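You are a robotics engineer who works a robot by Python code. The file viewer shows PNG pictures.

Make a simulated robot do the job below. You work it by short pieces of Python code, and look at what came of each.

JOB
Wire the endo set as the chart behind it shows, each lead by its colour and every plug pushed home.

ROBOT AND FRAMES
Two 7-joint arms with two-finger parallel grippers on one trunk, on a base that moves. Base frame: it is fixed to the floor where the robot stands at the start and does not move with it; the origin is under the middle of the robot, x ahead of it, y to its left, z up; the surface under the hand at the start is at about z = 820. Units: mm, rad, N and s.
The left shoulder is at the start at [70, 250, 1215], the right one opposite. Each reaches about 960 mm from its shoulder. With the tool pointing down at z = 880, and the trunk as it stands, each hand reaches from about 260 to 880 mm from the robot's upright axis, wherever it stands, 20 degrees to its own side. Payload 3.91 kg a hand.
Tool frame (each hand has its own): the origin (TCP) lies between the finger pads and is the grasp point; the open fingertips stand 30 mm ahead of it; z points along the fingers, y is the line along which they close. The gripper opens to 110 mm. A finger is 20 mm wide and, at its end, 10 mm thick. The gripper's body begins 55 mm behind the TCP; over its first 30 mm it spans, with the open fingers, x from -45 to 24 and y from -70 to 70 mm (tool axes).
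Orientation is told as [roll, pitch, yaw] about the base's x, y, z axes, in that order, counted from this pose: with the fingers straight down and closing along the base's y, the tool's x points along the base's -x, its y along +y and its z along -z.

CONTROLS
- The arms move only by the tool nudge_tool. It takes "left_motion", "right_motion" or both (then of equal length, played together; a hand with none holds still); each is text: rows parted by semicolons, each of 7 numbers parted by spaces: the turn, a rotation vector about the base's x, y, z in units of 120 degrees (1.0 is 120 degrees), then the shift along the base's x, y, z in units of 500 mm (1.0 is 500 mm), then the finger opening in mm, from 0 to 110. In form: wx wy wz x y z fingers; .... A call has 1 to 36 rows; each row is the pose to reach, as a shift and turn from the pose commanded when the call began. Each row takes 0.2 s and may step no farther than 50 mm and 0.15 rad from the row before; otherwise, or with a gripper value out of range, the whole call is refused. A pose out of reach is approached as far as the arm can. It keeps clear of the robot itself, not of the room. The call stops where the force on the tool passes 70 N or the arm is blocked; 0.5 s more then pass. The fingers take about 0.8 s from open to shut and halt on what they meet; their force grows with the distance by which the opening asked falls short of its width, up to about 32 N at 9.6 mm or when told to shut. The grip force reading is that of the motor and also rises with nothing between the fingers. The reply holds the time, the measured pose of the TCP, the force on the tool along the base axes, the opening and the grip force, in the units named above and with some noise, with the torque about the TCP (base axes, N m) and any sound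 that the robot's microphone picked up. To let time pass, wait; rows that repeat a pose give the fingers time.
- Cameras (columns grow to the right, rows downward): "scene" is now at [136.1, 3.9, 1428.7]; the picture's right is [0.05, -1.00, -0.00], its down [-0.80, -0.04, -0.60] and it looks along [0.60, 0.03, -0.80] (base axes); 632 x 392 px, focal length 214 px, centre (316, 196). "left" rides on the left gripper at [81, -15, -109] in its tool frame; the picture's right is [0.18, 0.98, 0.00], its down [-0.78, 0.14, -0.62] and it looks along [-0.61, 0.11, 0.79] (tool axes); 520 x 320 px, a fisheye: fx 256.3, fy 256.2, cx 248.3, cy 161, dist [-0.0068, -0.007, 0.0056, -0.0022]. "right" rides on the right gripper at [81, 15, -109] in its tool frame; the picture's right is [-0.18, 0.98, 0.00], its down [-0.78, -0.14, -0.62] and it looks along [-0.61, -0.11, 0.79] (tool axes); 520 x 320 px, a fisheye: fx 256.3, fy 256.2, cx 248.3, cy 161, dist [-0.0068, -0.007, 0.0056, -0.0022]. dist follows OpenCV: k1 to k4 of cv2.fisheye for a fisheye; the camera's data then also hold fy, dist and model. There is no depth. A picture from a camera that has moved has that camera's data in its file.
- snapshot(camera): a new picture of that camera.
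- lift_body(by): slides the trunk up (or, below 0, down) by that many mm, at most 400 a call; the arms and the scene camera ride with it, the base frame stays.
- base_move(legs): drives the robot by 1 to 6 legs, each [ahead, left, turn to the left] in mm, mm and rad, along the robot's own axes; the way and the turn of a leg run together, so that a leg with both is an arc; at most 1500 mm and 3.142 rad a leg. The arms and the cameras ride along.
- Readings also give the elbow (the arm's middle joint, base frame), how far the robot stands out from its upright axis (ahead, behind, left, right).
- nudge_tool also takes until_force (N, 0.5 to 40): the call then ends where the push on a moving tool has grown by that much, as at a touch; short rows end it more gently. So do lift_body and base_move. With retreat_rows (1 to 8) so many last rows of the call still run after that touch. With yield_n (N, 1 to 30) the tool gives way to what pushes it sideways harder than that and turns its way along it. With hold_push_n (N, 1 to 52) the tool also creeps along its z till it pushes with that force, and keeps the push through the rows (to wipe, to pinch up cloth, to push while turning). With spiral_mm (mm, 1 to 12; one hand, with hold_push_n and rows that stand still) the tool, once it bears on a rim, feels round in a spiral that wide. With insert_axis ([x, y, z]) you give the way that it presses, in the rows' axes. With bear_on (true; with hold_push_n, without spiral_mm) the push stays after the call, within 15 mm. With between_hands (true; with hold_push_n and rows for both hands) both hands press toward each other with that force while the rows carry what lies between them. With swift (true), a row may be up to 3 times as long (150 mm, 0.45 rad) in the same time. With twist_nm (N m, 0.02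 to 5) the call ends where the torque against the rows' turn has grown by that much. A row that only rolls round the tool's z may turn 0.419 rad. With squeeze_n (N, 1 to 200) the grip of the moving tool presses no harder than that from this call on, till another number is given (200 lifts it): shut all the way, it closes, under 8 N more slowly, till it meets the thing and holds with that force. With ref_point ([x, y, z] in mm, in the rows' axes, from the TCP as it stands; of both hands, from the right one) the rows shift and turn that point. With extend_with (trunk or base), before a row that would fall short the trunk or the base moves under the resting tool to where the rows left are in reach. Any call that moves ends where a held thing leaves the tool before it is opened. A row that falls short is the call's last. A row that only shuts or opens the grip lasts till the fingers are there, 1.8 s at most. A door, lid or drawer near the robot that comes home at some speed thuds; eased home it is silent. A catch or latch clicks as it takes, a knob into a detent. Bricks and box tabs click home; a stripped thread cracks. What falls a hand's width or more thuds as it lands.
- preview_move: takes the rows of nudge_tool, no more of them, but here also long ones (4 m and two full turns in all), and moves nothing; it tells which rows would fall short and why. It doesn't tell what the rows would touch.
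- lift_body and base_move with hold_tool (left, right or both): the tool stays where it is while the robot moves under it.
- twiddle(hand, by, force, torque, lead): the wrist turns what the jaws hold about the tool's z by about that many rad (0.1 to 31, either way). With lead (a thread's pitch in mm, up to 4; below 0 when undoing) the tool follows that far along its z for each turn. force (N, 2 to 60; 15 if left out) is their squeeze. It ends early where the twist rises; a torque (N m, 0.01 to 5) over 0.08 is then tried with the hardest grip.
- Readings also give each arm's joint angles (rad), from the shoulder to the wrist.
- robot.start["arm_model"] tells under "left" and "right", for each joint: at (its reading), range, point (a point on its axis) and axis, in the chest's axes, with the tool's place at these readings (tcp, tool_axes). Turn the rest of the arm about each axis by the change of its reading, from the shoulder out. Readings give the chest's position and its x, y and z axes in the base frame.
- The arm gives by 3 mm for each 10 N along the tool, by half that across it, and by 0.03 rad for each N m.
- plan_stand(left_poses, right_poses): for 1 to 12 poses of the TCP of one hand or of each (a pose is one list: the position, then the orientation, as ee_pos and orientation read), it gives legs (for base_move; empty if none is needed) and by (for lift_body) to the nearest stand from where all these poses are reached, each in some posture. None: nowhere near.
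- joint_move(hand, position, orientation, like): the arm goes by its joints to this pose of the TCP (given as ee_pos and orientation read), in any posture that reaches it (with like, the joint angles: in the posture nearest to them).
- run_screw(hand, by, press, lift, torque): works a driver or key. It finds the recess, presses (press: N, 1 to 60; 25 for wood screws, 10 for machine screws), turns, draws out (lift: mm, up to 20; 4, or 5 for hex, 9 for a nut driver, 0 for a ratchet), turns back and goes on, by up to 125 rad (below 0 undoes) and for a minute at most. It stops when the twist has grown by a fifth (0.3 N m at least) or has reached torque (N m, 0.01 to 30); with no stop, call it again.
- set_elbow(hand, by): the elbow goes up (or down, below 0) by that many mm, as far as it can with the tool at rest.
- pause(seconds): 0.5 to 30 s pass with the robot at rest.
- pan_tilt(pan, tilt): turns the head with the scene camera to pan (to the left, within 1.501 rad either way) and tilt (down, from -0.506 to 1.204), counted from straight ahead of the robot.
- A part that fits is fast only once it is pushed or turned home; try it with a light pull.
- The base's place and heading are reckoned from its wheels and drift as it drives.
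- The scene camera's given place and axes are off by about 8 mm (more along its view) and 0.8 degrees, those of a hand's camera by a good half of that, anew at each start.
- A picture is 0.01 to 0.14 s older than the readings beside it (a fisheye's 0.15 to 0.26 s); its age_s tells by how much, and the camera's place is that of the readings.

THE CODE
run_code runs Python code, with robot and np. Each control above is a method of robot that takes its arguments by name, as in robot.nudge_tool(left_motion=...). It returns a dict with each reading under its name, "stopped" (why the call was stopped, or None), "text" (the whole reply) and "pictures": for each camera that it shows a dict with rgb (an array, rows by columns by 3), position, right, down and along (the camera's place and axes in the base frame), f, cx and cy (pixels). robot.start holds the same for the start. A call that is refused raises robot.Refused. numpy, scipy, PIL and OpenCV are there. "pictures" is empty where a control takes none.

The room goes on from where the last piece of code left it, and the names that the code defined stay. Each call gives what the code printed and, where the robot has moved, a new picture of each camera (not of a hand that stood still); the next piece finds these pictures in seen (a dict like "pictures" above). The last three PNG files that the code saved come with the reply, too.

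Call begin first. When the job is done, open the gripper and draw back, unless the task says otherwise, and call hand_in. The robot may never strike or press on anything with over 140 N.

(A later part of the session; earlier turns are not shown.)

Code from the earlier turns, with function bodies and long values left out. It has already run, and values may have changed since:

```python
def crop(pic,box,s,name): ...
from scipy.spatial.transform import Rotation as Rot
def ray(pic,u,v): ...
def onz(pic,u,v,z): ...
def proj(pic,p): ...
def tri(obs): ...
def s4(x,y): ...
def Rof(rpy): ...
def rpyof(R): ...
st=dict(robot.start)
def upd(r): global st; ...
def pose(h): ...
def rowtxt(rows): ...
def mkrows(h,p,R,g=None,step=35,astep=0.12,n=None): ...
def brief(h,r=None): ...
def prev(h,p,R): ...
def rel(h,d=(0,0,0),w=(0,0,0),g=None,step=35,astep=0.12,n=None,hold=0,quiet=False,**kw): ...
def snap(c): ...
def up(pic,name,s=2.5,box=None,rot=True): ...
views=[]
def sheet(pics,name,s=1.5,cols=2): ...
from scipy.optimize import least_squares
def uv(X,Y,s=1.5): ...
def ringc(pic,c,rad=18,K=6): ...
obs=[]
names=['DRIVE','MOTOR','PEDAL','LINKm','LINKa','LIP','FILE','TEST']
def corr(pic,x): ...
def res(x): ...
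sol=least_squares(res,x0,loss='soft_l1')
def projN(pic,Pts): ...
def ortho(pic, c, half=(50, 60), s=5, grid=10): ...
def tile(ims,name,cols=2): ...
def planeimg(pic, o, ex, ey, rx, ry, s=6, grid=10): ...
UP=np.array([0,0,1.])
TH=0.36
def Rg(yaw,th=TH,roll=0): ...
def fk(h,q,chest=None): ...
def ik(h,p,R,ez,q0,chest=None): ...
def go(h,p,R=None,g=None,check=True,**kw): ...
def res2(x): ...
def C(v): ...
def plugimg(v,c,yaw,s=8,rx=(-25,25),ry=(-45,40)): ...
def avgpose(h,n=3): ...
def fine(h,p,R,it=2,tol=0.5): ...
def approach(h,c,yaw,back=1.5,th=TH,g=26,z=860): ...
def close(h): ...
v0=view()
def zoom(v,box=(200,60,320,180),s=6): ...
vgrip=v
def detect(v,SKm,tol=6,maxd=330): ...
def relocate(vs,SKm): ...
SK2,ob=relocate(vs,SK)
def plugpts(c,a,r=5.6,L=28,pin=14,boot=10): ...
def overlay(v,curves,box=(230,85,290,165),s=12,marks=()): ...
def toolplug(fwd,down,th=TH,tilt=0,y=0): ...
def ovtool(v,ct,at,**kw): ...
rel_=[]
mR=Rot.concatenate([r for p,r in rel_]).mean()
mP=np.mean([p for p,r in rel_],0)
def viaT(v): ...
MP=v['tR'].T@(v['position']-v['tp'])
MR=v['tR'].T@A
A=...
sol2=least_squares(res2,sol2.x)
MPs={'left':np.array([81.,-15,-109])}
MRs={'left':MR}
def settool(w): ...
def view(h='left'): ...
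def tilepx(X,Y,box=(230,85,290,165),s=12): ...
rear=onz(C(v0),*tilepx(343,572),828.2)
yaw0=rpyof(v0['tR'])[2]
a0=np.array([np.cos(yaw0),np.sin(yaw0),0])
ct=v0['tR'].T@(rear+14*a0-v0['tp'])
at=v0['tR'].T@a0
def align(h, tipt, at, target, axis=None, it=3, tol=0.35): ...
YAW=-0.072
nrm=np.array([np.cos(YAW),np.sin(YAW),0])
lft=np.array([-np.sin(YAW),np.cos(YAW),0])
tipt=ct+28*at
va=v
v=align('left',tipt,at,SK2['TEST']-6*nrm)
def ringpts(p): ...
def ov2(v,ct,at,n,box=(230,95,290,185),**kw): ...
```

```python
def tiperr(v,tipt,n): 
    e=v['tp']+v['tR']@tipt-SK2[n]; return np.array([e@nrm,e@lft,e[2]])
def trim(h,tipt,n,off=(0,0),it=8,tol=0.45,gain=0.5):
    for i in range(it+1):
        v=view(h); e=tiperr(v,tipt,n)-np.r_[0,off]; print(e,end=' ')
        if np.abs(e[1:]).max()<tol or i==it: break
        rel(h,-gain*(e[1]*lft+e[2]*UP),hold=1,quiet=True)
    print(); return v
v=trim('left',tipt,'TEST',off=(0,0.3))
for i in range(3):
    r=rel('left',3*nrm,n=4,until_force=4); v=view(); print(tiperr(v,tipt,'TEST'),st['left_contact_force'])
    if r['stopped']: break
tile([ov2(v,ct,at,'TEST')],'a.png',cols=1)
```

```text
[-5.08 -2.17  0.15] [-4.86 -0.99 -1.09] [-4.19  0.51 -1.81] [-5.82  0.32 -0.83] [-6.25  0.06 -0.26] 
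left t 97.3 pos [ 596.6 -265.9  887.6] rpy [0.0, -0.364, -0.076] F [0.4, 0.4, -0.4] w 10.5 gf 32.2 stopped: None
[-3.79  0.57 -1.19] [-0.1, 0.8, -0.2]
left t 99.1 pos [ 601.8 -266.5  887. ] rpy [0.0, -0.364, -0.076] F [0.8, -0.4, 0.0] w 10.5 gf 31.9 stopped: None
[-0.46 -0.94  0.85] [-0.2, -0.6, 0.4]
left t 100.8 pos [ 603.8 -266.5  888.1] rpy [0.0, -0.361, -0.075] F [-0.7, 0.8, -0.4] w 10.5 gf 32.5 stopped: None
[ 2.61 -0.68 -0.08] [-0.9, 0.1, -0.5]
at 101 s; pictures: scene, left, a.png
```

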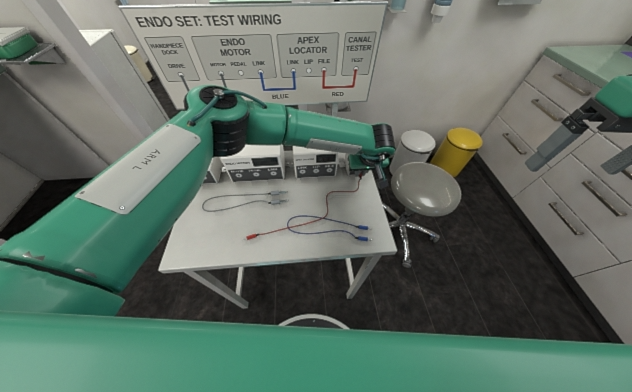

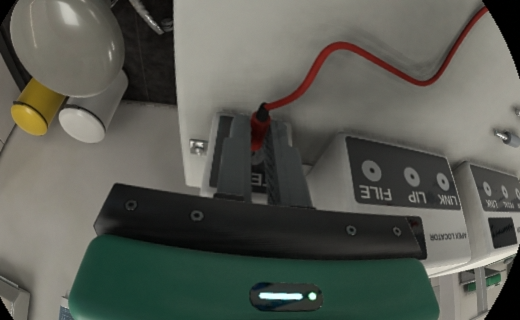

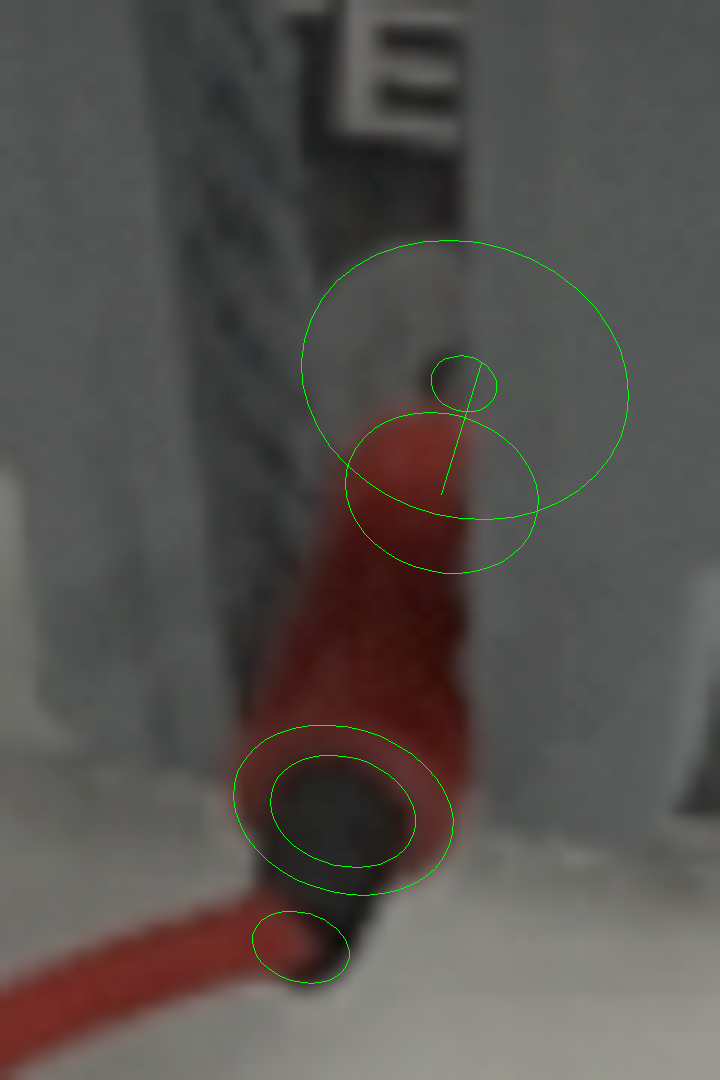

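```python
for i in range(3):
    r=rel('left',3*nrm,n=4,until_force=5); v=view(); print(tiperr(v,tipt,'TEST'),st['left_contact_force'],st['left_torque'])
    if r['stopped']: break
tile([ov2(v,ct,at,'TEST')],'a.png',cols=1)
```

```text
left t 103.0 pos [ 605.  -267.6  885.7] rpy [0.002, -0.361, -0.073] F [-0.7, 1.5, -0.8] w 10.5 gf 32.6 stopped: stopped in row 4 (left hand): the force on the tool changed by as much as was asked; the commanded pose now lies on the row's line, as far along as the tool got
[2.65 0.78 0.29] [-0.8, 0.3, -1.5] [0.03, 0.09, 0.03]
at 104 s; pictures: scene, a.png
```

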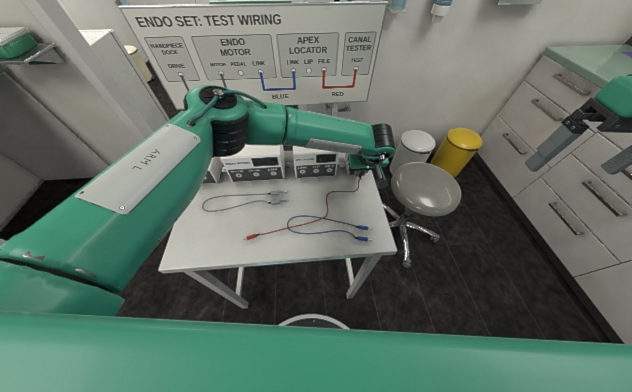

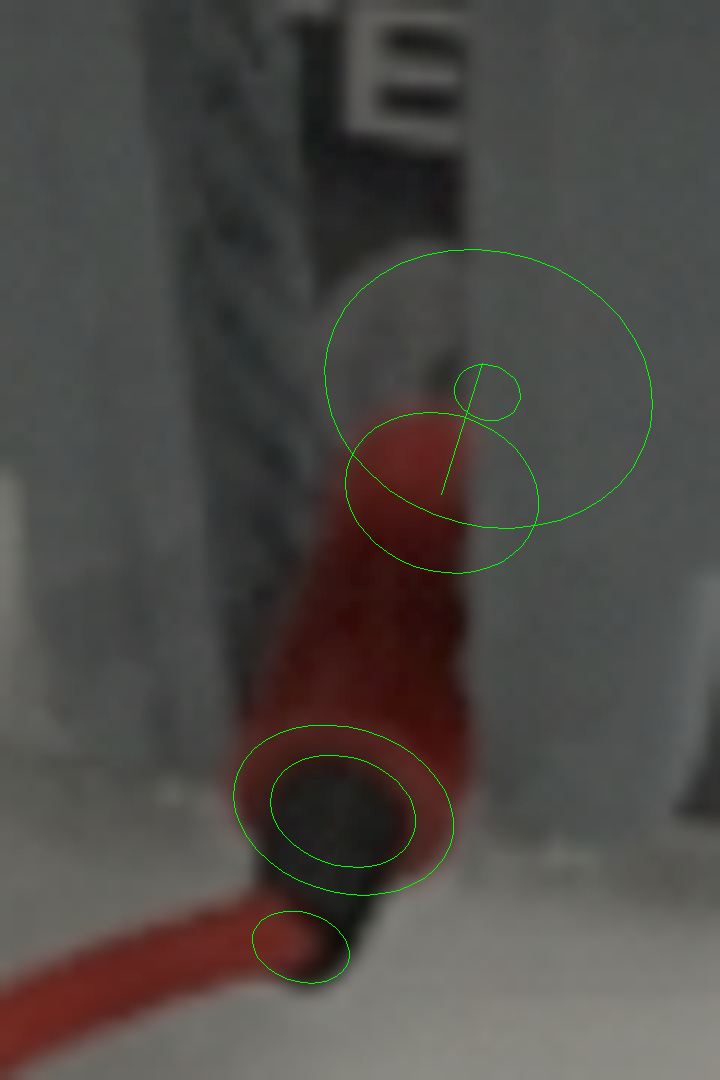

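```python
def visfix(v,SKm=None,extra=()):
    SKm=SK2 if SKm is None else SKm
    ob=list(detect(v,SKm,maxd=400).items())+list(extra); c_=C(v)
    def cam(x):
        q=dict(c_); Rr=Rot.from_rotvec(x[3:]).as_matrix()
        for k in ('right','down','along'): q[k]=Rr@c_[k]
        q['position']=v['tp']+x[:3]+Rr@(c_['position']-v['tp']); return q
    f=lambda x: np.r_[np.concatenate([(proj(cam(x),SKm[n])-c)/0.2 for n,c in ob]+[[]]),x[:3]/1.2,x[3:]/0.003]
    s=least_squares(f,np.zeros(6)); Rr=Rot.from_rotvec(s.x[3:]).as_matrix()
    q=dict(v)
    for k in ('right','down','along'): q[k]=Rr@v[k]
    q['tp']=v['tp']+s.x[:3]; q['position']=q['tp']+Rr@(v['position']-v['tp']); q['tR']=Rr@v['tR']; q['n']=[n for n,c in ob]; q['rms']=np.sqrt(np.mean(s.fun[:-6]**2))*.2 if ob else 0
    return q
for w in views[-9:]:
    q=visfix(w); print(tiperr(w,tipt,'TEST'),tiperr(q,tipt,'TEST'),q['n'],round(q['rms'],2))
tile([ov2(visfix(views[-5]),ct,at,'TEST'),ov2(visfix(views[-1]),ct,at,'TEST')],'a.png')
```

```text
[-5.08 -2.17  0.45] [-6.23 -2.34 -0.27] ['LINKm', 'LINKa', 'LIP', 'FILE'] 0.06
[-4.86 -0.99 -0.79] [-6.09 -0.87 -1.03] ['LINKm', 'LINKa', 'LIP', 'FILE'] 0.06
[-4.19  0.51 -1.51] [-5.38  0.54 -1.55] ['LINKm', 'LINKa', 'LIP', 'FILE'] 0.05
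[-5.82  0.32 -0.53] [-6.25 -0.03 -0.22] ['LINKm', 'LINKa', 'LIP', 'FILE'] 0.07
[-6.25  0.06  0.04] [-6.99 -0.72  0.38] ['LINKm', 'LINKa', 'LIP', 'FILE'] 0.07
[-3.79  0.57 -1.19] [-4.16 -0.74 -0.23] ['LINKm', 'LINKa', 'LIP', 'FILE'] 0.08
[-0.46 -0.94  0.85] [-1.04 -1.41  0.98] ['LINKm', 'LINKa', 'LIP', 'FILE'] 0.07
[ 2.61 -0.68 -0.08] [ 2.17 -1.32  0.01] ['LINKm', 'LINKa', 'LIP', 'FILE'] 0.06
[2.65 0.78 0.29] [ 2.59 -0.87 -0.01] ['LINKm', 'LINKa', 'LIP', 'FILE'] 0.07
at 104 s; pictures: a.png
```

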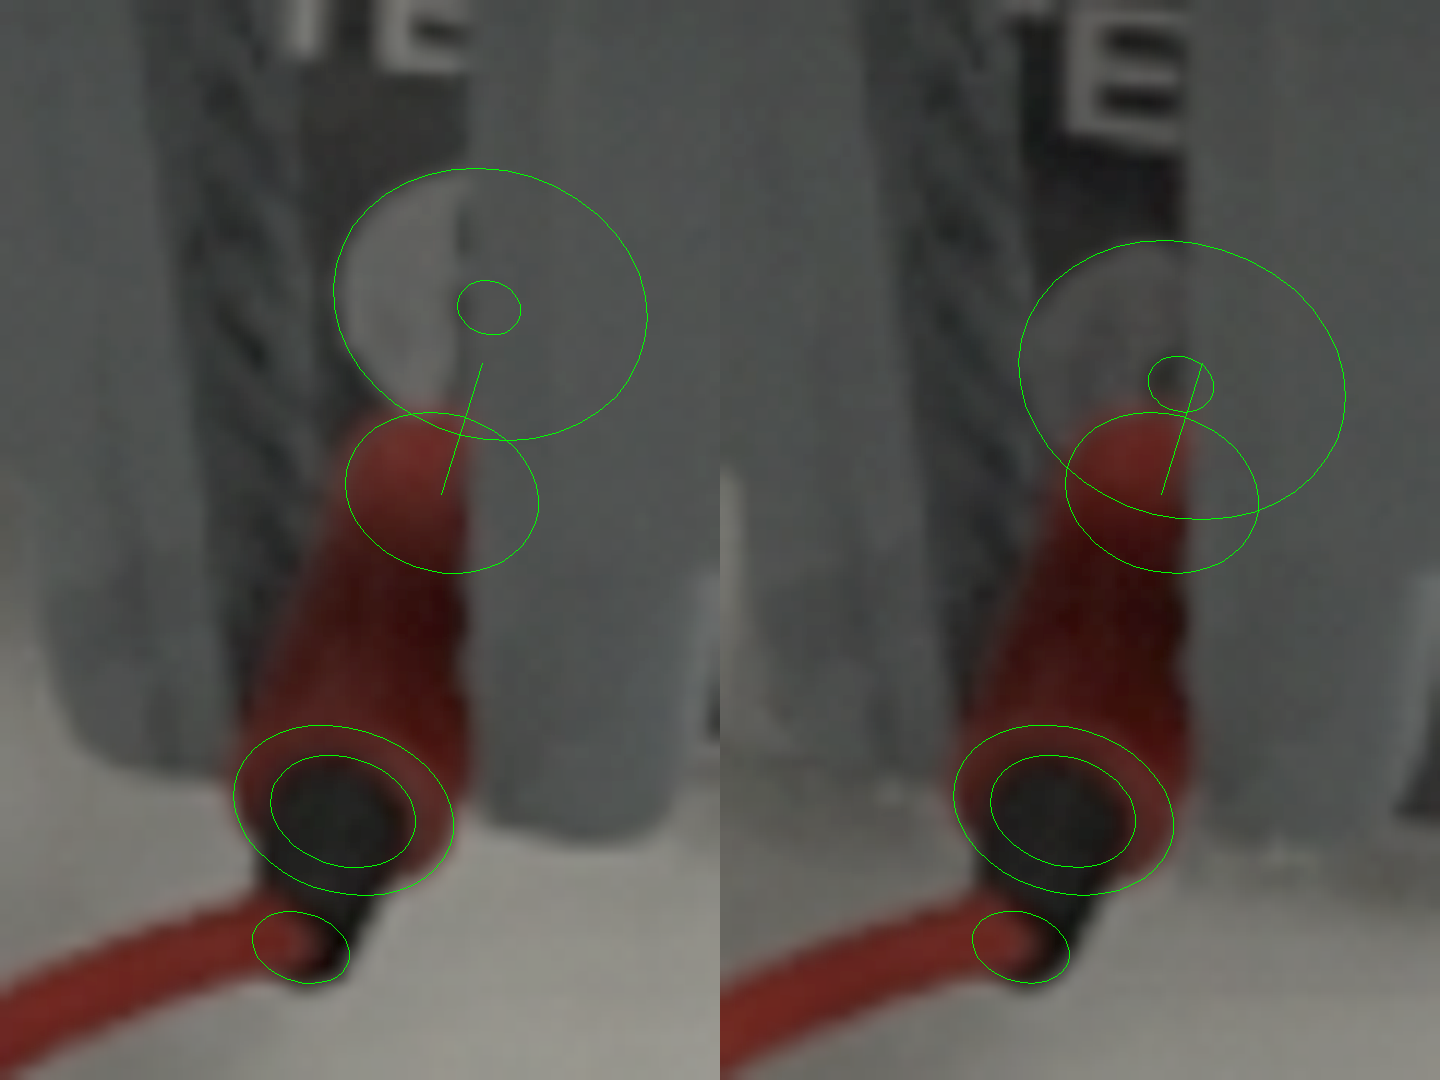

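```python
def look(h,n,ct,at,tipt,**kw):
    v=visfix(view(h)); print('tip',tiperr(v,tipt,n),v['n'],round(v['rms'],2),'F',st[h+'_contact_force'],'T',st[h+'_torque'],'w',st[h+'_gripper_width']); return v
def sounds(r):
    for l in r['text'].split('\n'):
        if ':' not in l or any(k in l.lower() for k in ('sound','click','heard','micro','thud','spiral','felt')): print('  >',l)
r=rel('left',8*nrm+0.4*lft,n=10,until_force=12); sounds(r)
v=look('left','TEST',ct,at,tipt)
tile([ov2(v,ct,at,'TEST')],'a.png',cols=1)
```

```text
left t 105.8 pos [ 611.5 -264.9  886.4] rpy [0.001, -0.354, -0.073] F [-4.5, 1.1, -1.8] w 10.5 gf 31.6 stopped: None
tip [ 8.71 -0.44 -0.6 ] ['LINKm', 'LINKa', 'LIP', 'FILE'] 0.08 F [-4.1, 2.1, -1.7] T [0.07, 0.17, 0.07] w 10.5
at 106 s; pictures: scene, left, a.png
```

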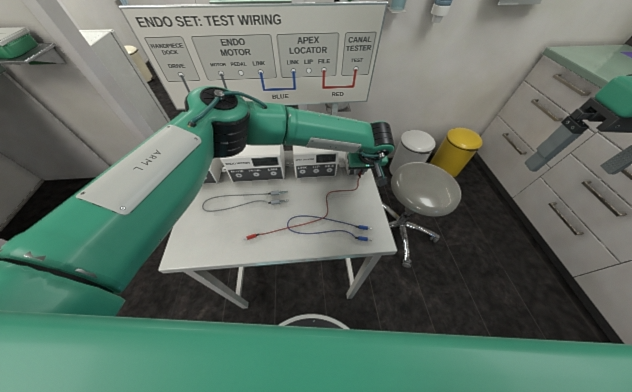

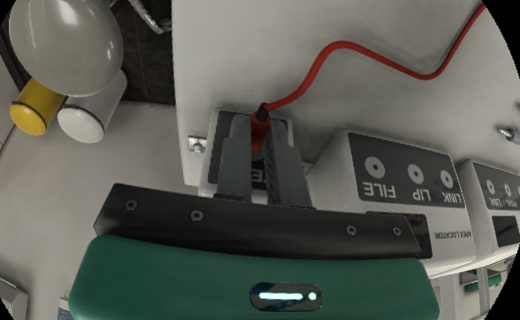

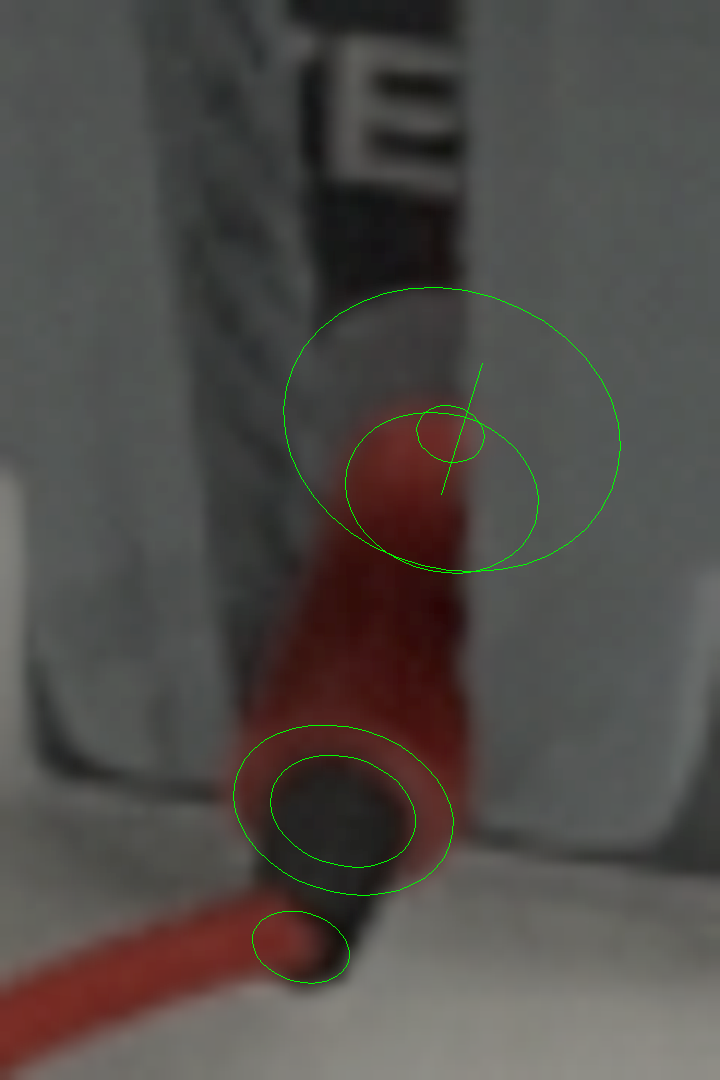

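```python
r=rel('left',10*nrm,n=12,until_force=14); sounds(r)
v=look('left','TEST',ct,at,tipt)
tile([ov2(v,ct,at,'TEST')],'a.png',cols=1)
```

```text
left t 109.1 pos [ 617.9 -266.4  886.4] rpy [0.004, -0.346, -0.071] F [-12.6, 5.2, -3.2] w 10.5 gf 31.8 stopped: None
  > heard: snap
tip [15.44 -0.16 -0.92] ['LINKm', 'LINKa', 'LIP', 'FILE'] 0.08 F [-12.9, 5.1, -2.4] T [0.11, 0.38, 0.11] w 10.5
at 110 s; pictures: scene, left, a.png
```

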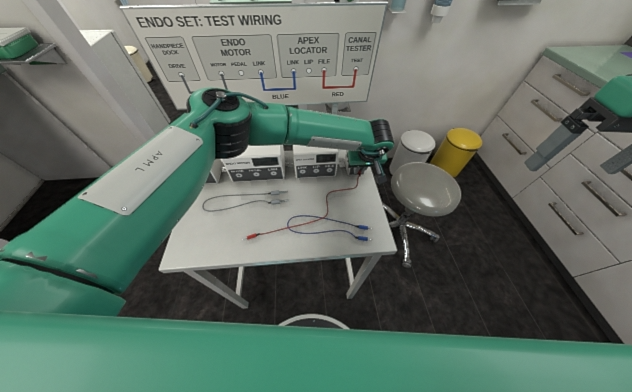

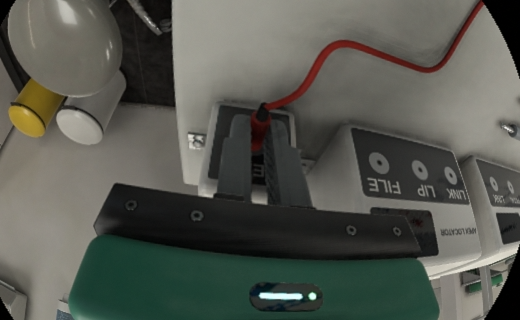

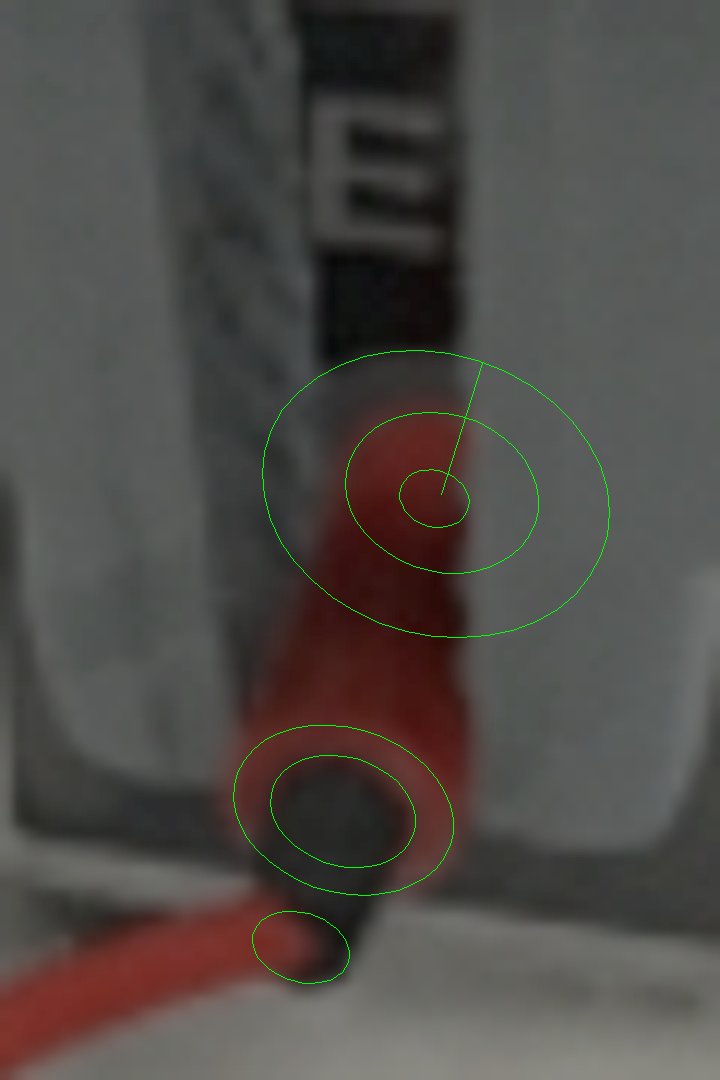

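```python
r=rel('left',2*nrm+1.0*lft,n=3,until_force=8); sounds(r)
v=look('left','TEST',ct,at,tipt)
def relax(h,it=3):
    for i in range(it):
        upd(robot.pause(seconds=0.5)); F=np.array(st[h+'_contact_force'])
        if np.linalg.norm(F)<3: break
        rel(h,F*0.2,hold=1,quiet=True)
    brief(h)
def release(h,g=30):
    relax(h); 
    for gg in (8,16,g): rel(h,g=gg,hold=2,quiet=True)
    brief(h); rel(h,-12*nrm+45*UP,step=10)
release('left')
go('left',[575,-205,915],Rg(-0.6)); v=view(); up(v,'a.png',s=3)
```

```text
left t 110.5 pos [ 618.  -266.3  886.5] rpy [-0.003, -0.342, -0.071] F [-17.7, 3.1, -1.3] w 10.5 gf 31.7 stopped: None
tip [15.49 -0.2  -1.04] ['LINKm', 'LINKa', 'LIP', 'FILE'] 0.06 F [-18.0, 3.1, -1.0] T [0.1, 0.43, 0.07] w 10.5
left t 114.1 pos [ 617.6 -266.   886. ] rpy [-0.01, -0.36, -0.074] F [-2.3, -3.5, 0.7] w 10.5 gf 31.7 stopped: None
left t 116.9 pos [ 618.7 -264.8  885.3] rpy [-0.003, -0.364, -0.067] F [-0.4, 0.0, 0.4] w 30.0 gf 0.1 stopped: None
left t 118.3 pos [ 606.  -265.   932.3] rpy [-0.003, -0.364, -0.067] F [-0.4, 0.1, 0.2] w 30.0 gf 0.0 stopped: None
left t 119.8 pos [ 577.1 -206.6  914.6] rpy [-0.001, -0.36, -0.602] F [-1.1, -0.6, 0.3] w 30.0 gf 0.1 stopped: None
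at 120 s; pictures: scene, left, a.png
```

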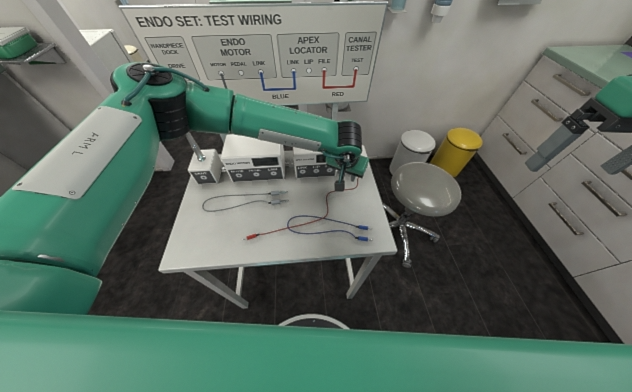

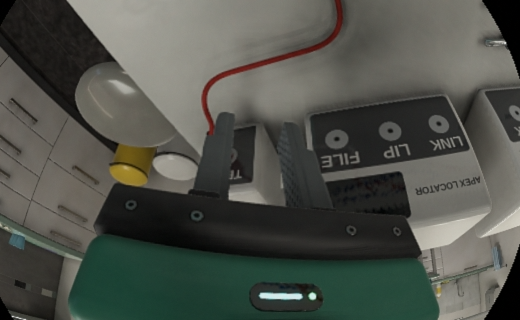

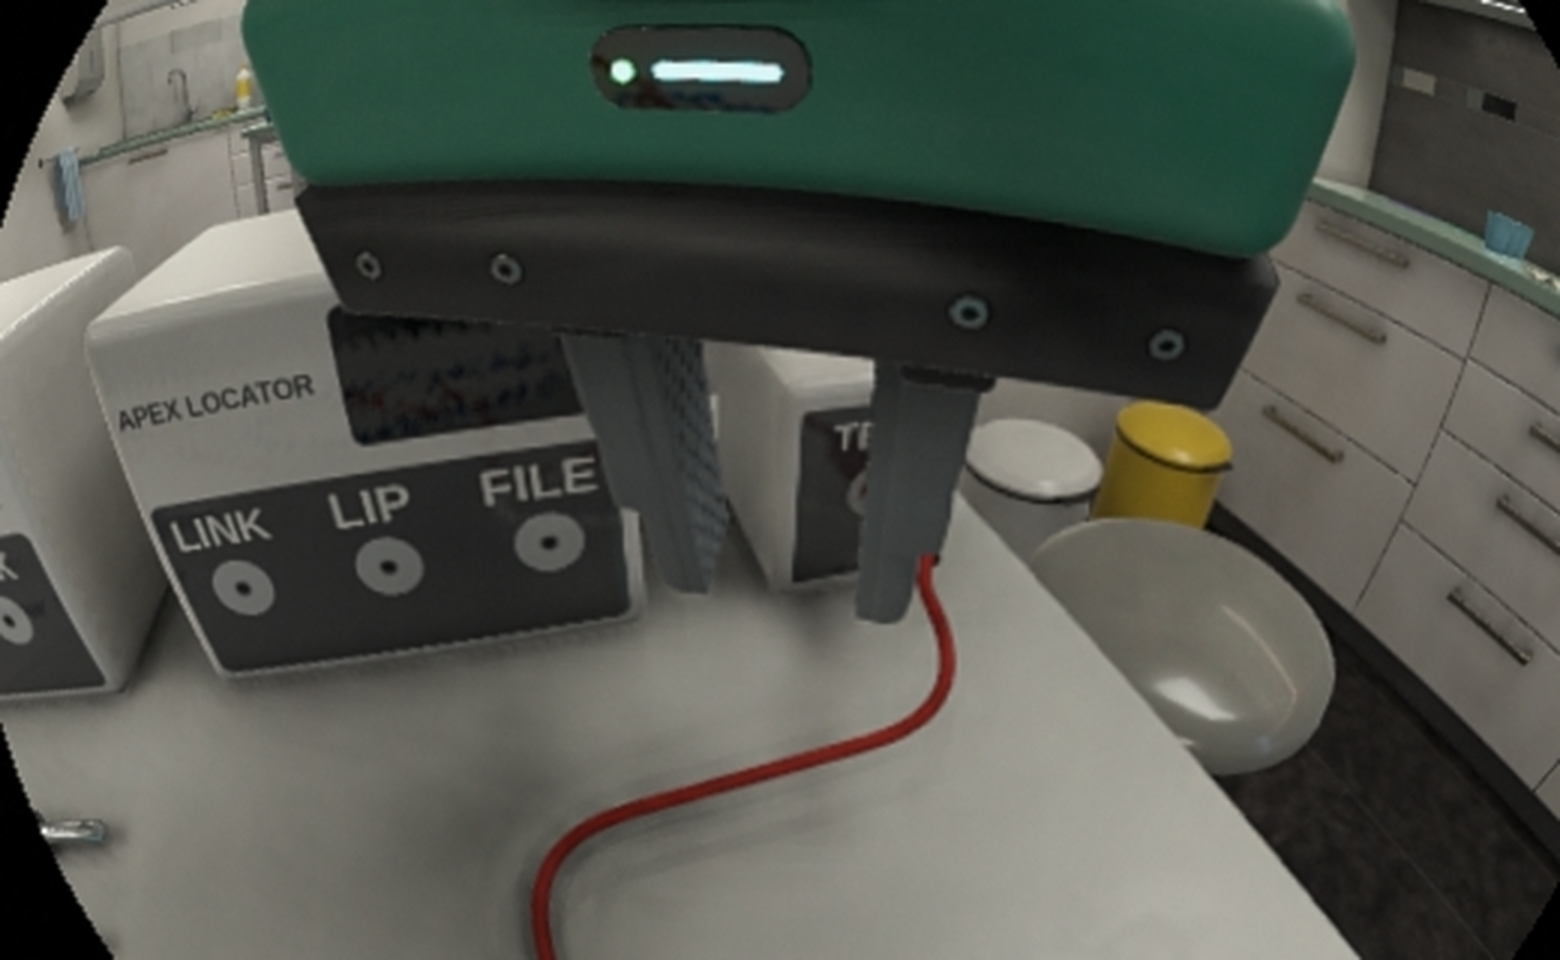

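```python
rel('left',(-10,0,0),g=90,hold=4); v=view()
c=proj(C(v),SK2['TEST']).astype(int); z1=zoom(v,(c[0]-50,c[1]-50,c[0]+50,c[1]+50),7)
go('left',[500,-30,950],Rg(0.6),g=26)
go('left',[455,110,885],Rg(1.72)); v=view()
tile([z1,plugimg(v,(448,114,828.2),1.755)],'a.png')
```

```text
left t 121.4 pos [ 566.  -205.5  915. ] rpy [0.001, -0.355, -0.6] F [-0.5, 0.0, 0.3] w 89.7 gf 0.0 stopped: None
left t 124.4 pos [498.4 -29.3 949.1] rpy [-0.007, -0.365, 0.6] F [0.7, 0.2, -0.1] w 26.5 gf 0.1 stopped: None
left t 127.0 pos [456.1 109.5 885.6] rpy [0.004, -0.363, 1.721] F [0.0, 0.4, -0.4] w 26.5 gf 0.1 stopped: None
at 128 s; pictures: scene, left, a.png
```

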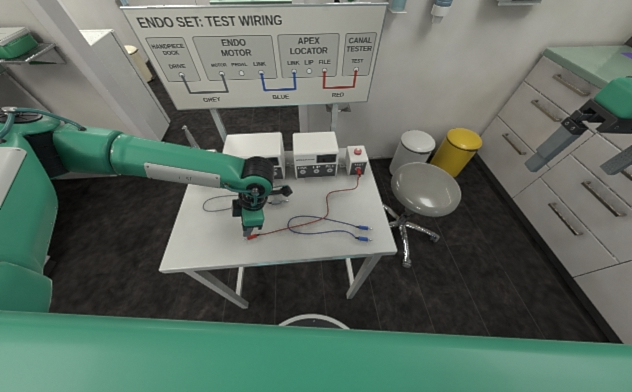

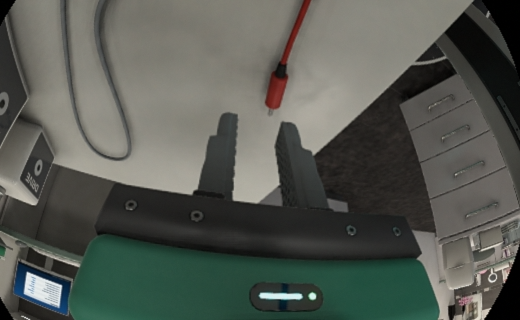

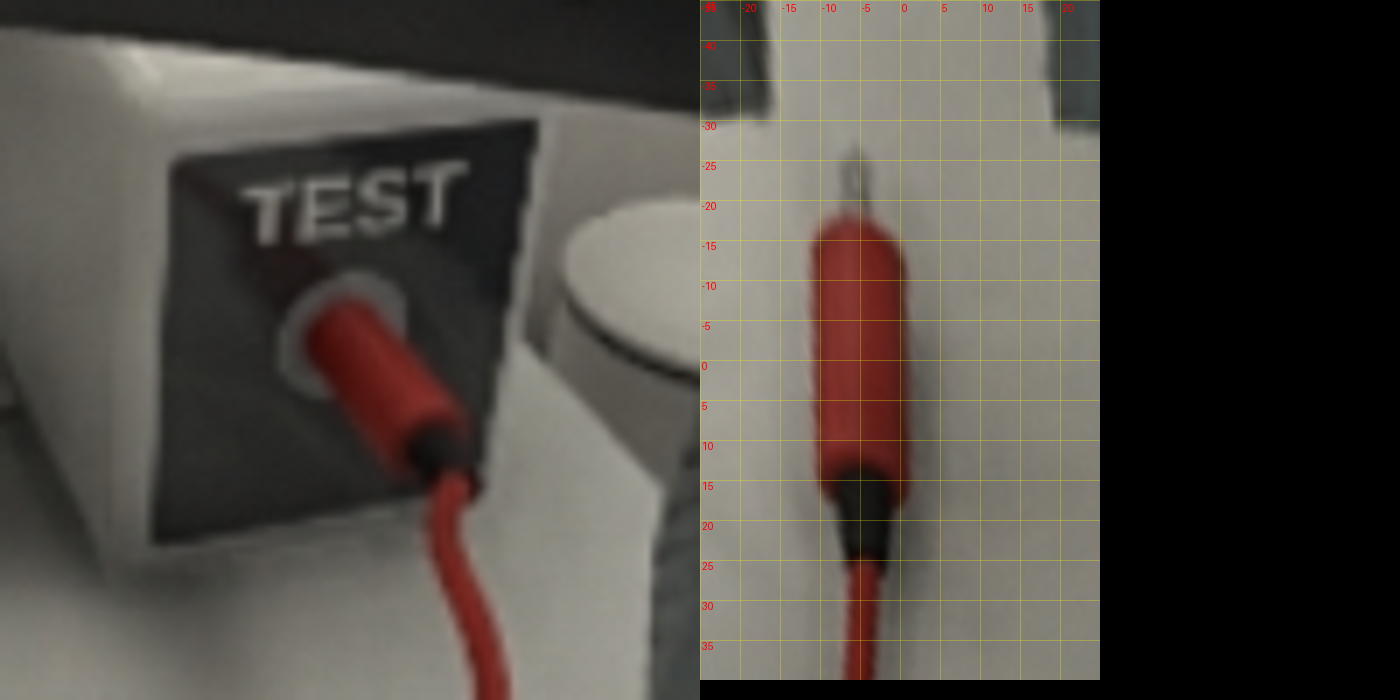

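```python
approach('left',(443.6,111.6),1.785)
rel('left',(0,0,-11),n=11,until_force=2.5)
rel('left',(0,0,0.3))
v=view(); up(v,'b.png',s=6,box=(190,50,330,190))
```

```text
left t 132.0 pos [447.3  99.7 860.6] rpy [-0.005, -0.358, 1.784] F [0.0, -0.2, 0.2] w 26.5 gf 0.0 stopped: None
left t 134.9 pos [447.1 100.5 851.7] rpy [-0.006, -0.359, 1.783] F [-0.1, 0.3, 0.0] w 26.5 gf 0.1 stopped: stopped in row 11 (left hand): the force on the tool changed by as much as was asked; the commanded pose now lies on the row's line, as far along as the tool got
left t 135.1 pos [447.1 100.6 851.8] rpy [-0.006, -0.359, 1.783] F [1.6, -0.2, -0.2] w 26.5 gf 0.0 stopped: None
at 136 s; pictures: scene, left, b.png
```

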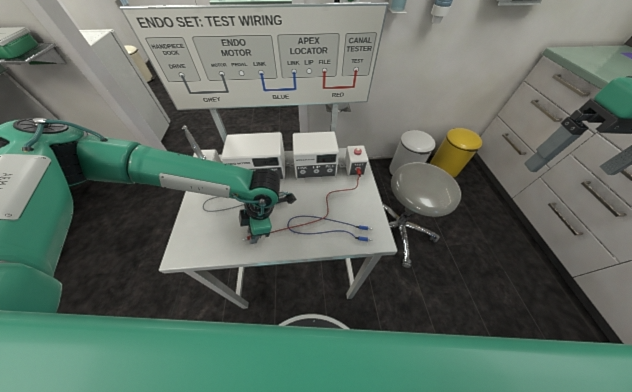

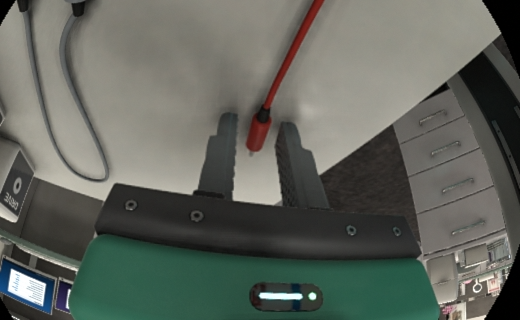

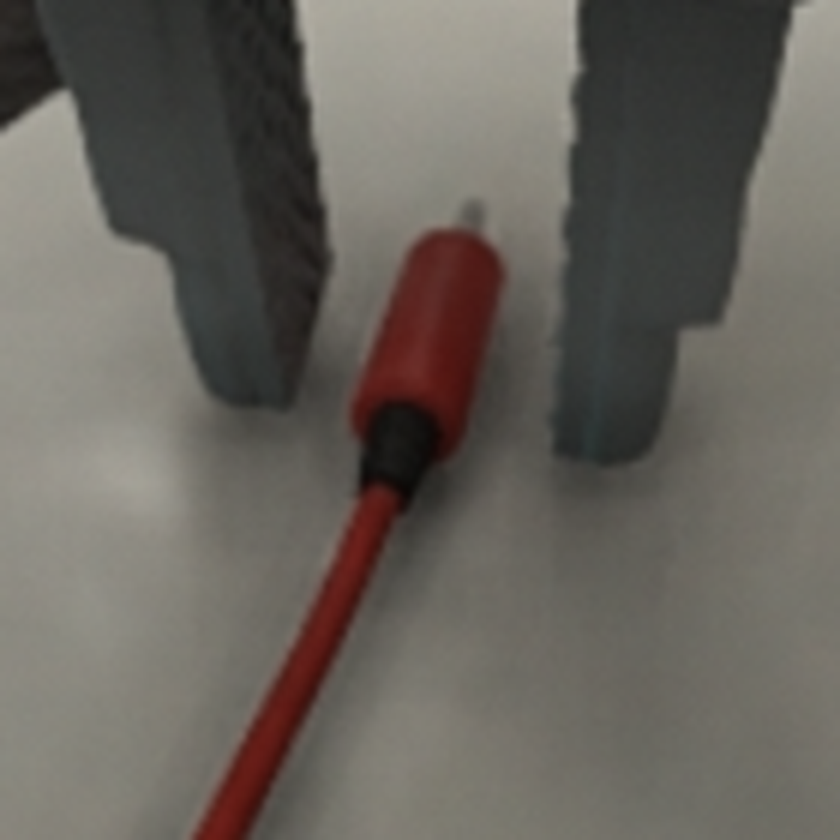

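```python
close('left'); v0=view()
rel('left',(5,-10,50),step=10); vgrip=view()
go('left',[510,20,980],Rg(1.1),step=20,astep=0.08)
go('left',[550,-120,1020],Rg(0.2),step=20,astep=0.08); va=view()
S=snap('scene'); crop(S,(150,120,420,290),4,'b.png')
tile([ovtool(v0,ct,at),ovtool(va,ct,at)],'a.png')
```

```text
left t 138.7 pos [446.8 100.2 851.7] rpy [-0.004, -0.361, 1.783] F [0.0, 1.0, 1.8] w 10.9 gf 31.8 stopped: None
left t 140.9 pos [452.8  90.9 901.4] rpy [-0.006, -0.361, 1.783] F [-0.1, 1.0, -0.2] w 10.9 gf 32.3 stopped: None
left t 143.9 pos [510.7  19.1 980.6] rpy [0.003, -0.361, 1.105] F [-0.9, 0.3, -0.5] w 10.9 gf 32.4 stopped: None
left t 146.8 pos [ 549.7 -120.2 1021.1] rpy [-0.006, -0.355, 0.197] F [-0.3, 0.2, -0.8] w 10.9 gf 31.7 stopped: None
at 147 s; pictures: scene, left, b.png, a.png
```

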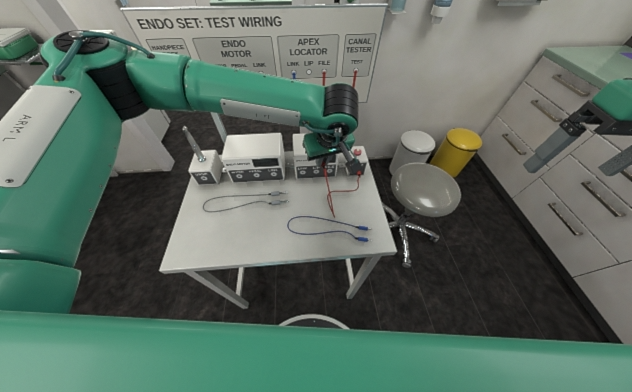

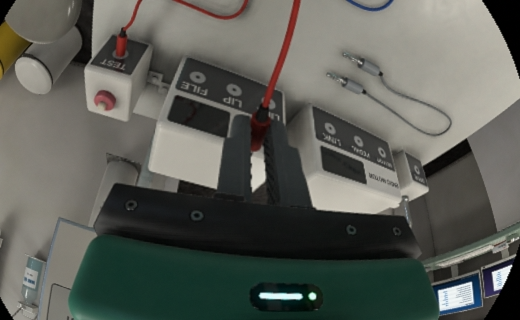

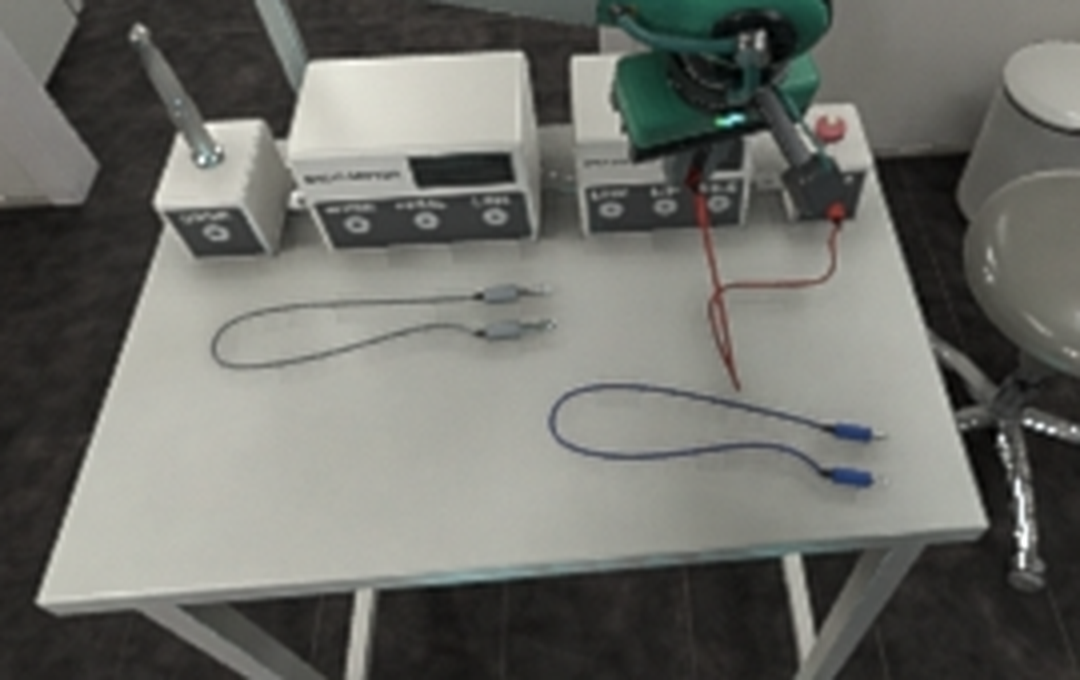

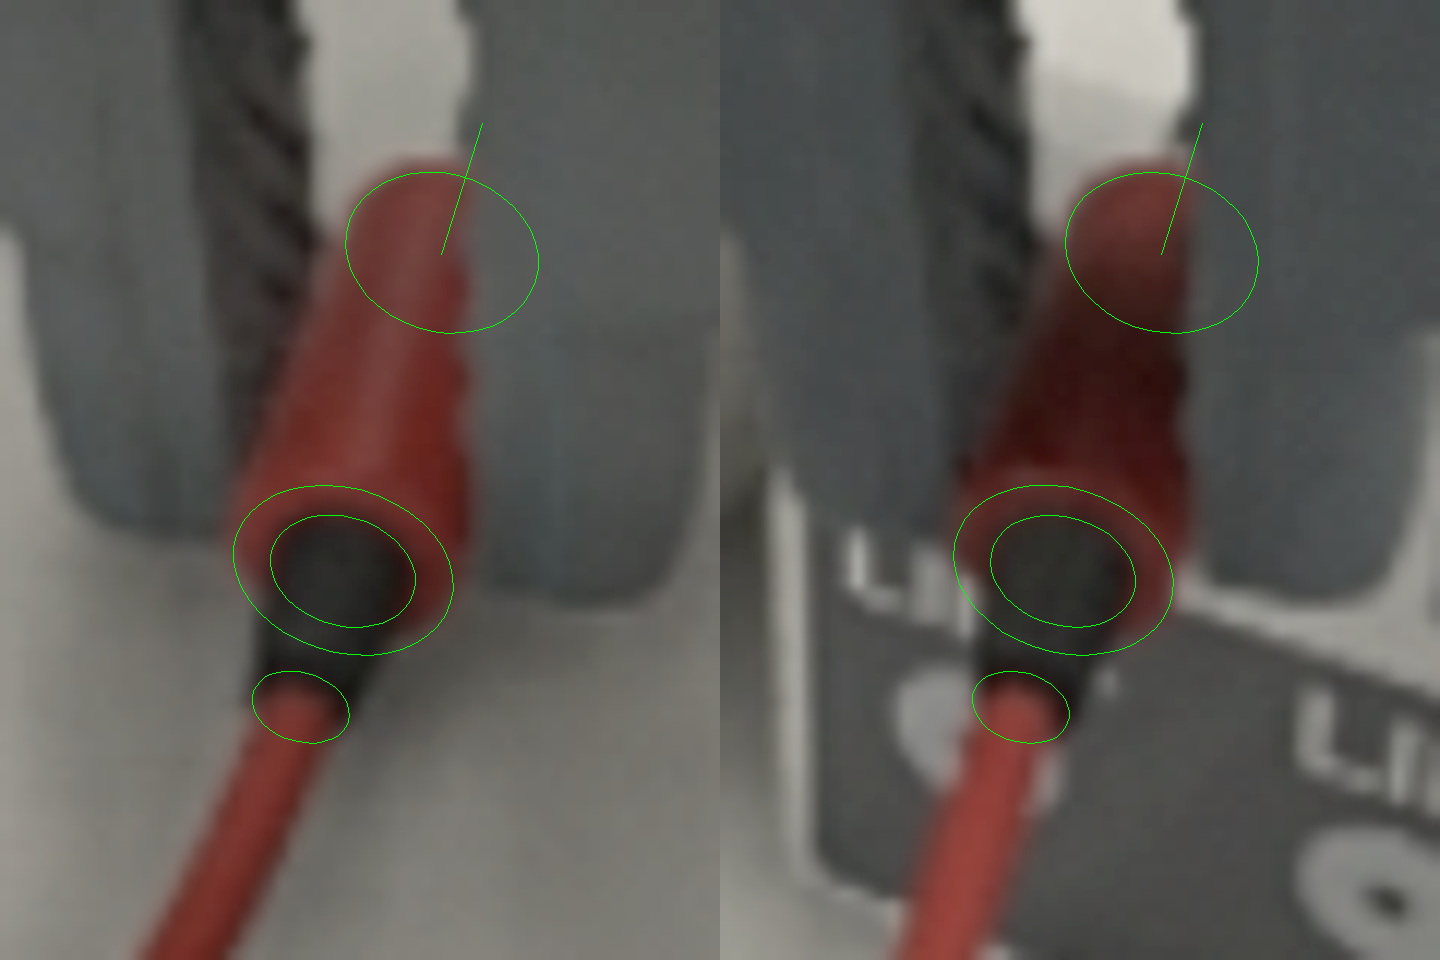

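```python
upt=np.array([-np.sin(TH),0,-np.cos(TH)])
ct=ct+0.5*upt; tipt=ct+28*at
go('left',[580,-230,1000],Rg(YAW),step=20,astep=0.08)
go('left',[580,-215,930],Rg(YAW),step=15,astep=0.08)
go('left',[580,-165,895],Rg(YAW),step=15,astep=0.08)
S=snap('scene'); crop(S,(150,120,420,290),4,'b.png')
def align(h,tipt,at,n,dist,off=(0,0),it=6,tol=0.5):
    y=np.array([0,1.,0]); y=y-at*(y@at); y/=np.linalg.norm(y)
    Rt=np.array([nrm,lft,UP]).T@np.array([at,y,np.cross(at,y)])
    target=SK2[n]-dist*nrm+off[0]*lft+off[1]*UP
    for i in range(it+1):
        v=visfix(view(h)); w=Rot.from_matrix(Rt@v['tR'].T).as_rotvec(); e=v['tp']+v['tR']@tipt-target
        el=np.array([e@nrm,e@lft,e[2]]); print(el,v['n'],round(v['rms'],2),(w*1000).round())
        if i==it or (np.abs(el[1:]).max()<tol and abs(el[0])<2 and np.linalg.norm(w)<0.015): break
        if np.linalg.norm(w)<0.012: w=w*0; d=-e*(0.6 if np.linalg.norm(e)<3 else 1)
        else: d=target-Rt@tipt-v['tp']
        rel(h,d,w,step=10,hold=1,quiet=True)
    brief(h); return v
v=align('left',tipt,at,'FILE',4,off=(0.2,0))
tile([ov2(v,ct,at,'FILE')],'a.png',cols=1)
```

```text
left t 149.2 pos [ 579.9 -228.8  998.2] rpy [0.007, -0.361, -0.073] F [-0.5, 0.2, -0.2] w 10.9 gf 31.4 stopped: None
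left t 150.6 pos [ 579.6 -216.3  929.3] rpy [0.0, -0.36, -0.076] F [-0.7, -0.7, 0.5] w 10.9 gf 31.9 stopped: None
left t 152.0 pos [ 581.3 -163.   895.8] rpy [-0.003, -0.358, -0.066] F [0.3, -1.4, -0.1] w 10.9 gf 31.8 stopped: None
[-25.91  -2.62   9.15] ['PEDAL', 'LINKm', 'LINKa'] 0.07 [-2. -3. -7.]
[-0.24  0.68 -0.31] ['MOTOR', 'PEDAL', 'LINKm', 'LINKa'] 0.07 [-3. -2. -7.]
[-0.32 -0.26 -0.43] ['MOTOR', 'PEDAL', 'LINKm', 'LINKa'] 0.06 [-3. -2. -7.]
left t 155.2 pos [ 605.9 -164.5  886.3] rpy [-0.001, -0.359, -0.067] F [0.7, 0.2, -0.9] w 10.9 gf 32.1 stopped: None
at 155 s; pictures: scene, left, b.png, a.png
```

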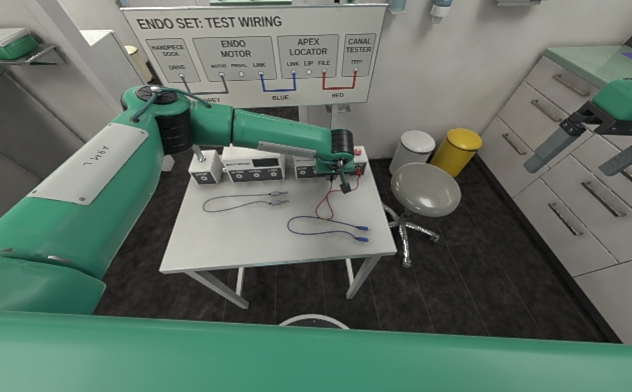

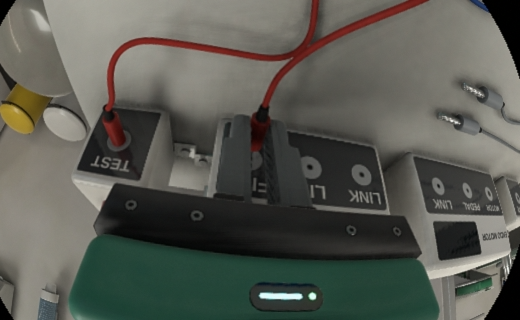

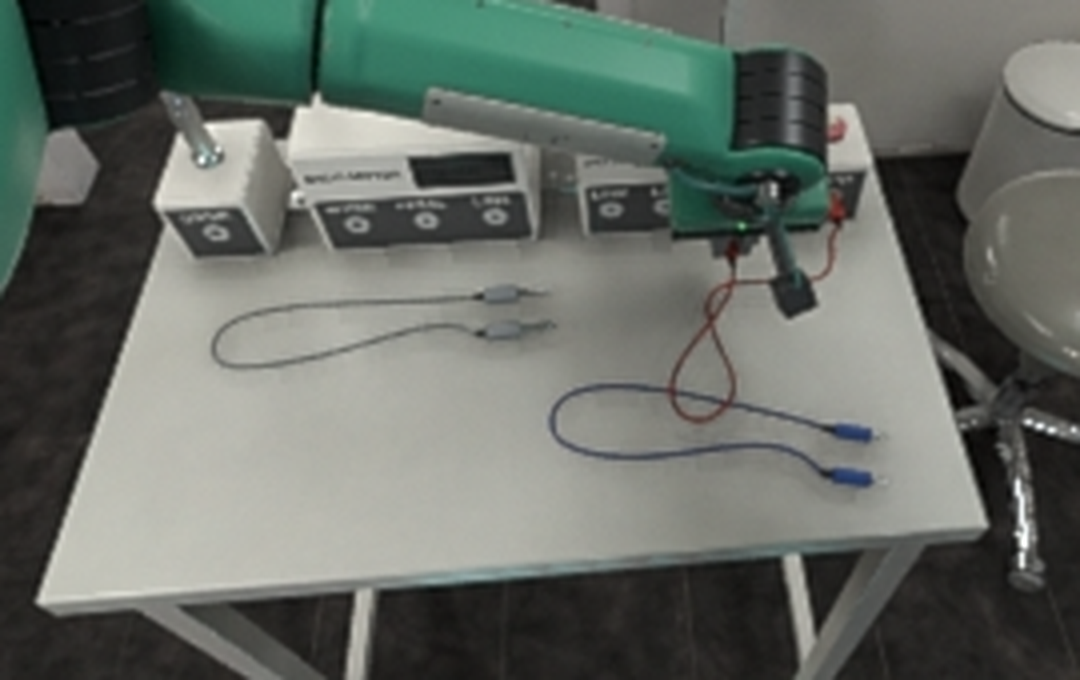

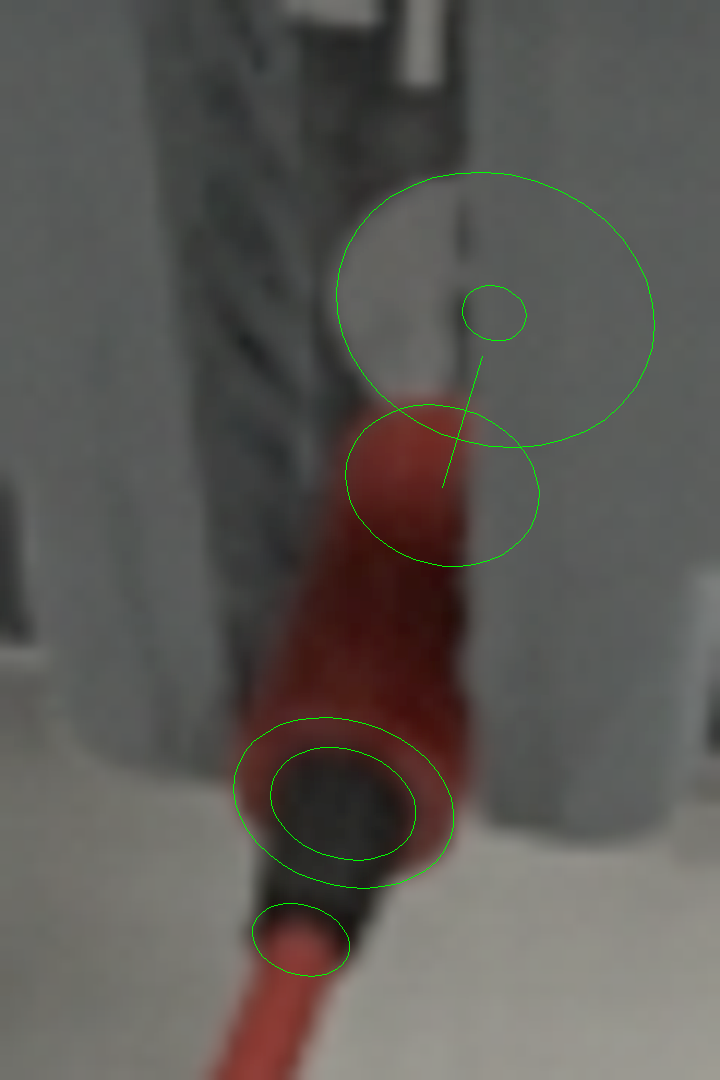

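```python
r=rel('left',12*nrm,n=14,until_force=8); sounds(r)
v=look('left','FILE',ct,at,tipt)
tile([ov2(v,ct,at,'FILE')],'a.png',cols=1)
```

```text
left t 158.5 pos [ 617.  -165.2  886.9] rpy [0.0, -0.349, -0.068] F [-3.4, 0.0, -3.9] w 10.9 gf 32.2 stopped: None
tip [ 6.28 -0.3   0.23] ['MOTOR', 'PEDAL', 'LINKm', 'LINKa'] 0.05 F [-4.1, 0.9, -4.4] T [0.03, 0.22, 0.02] w 10.9
at 159 s; pictures: scene, left, a.png
```

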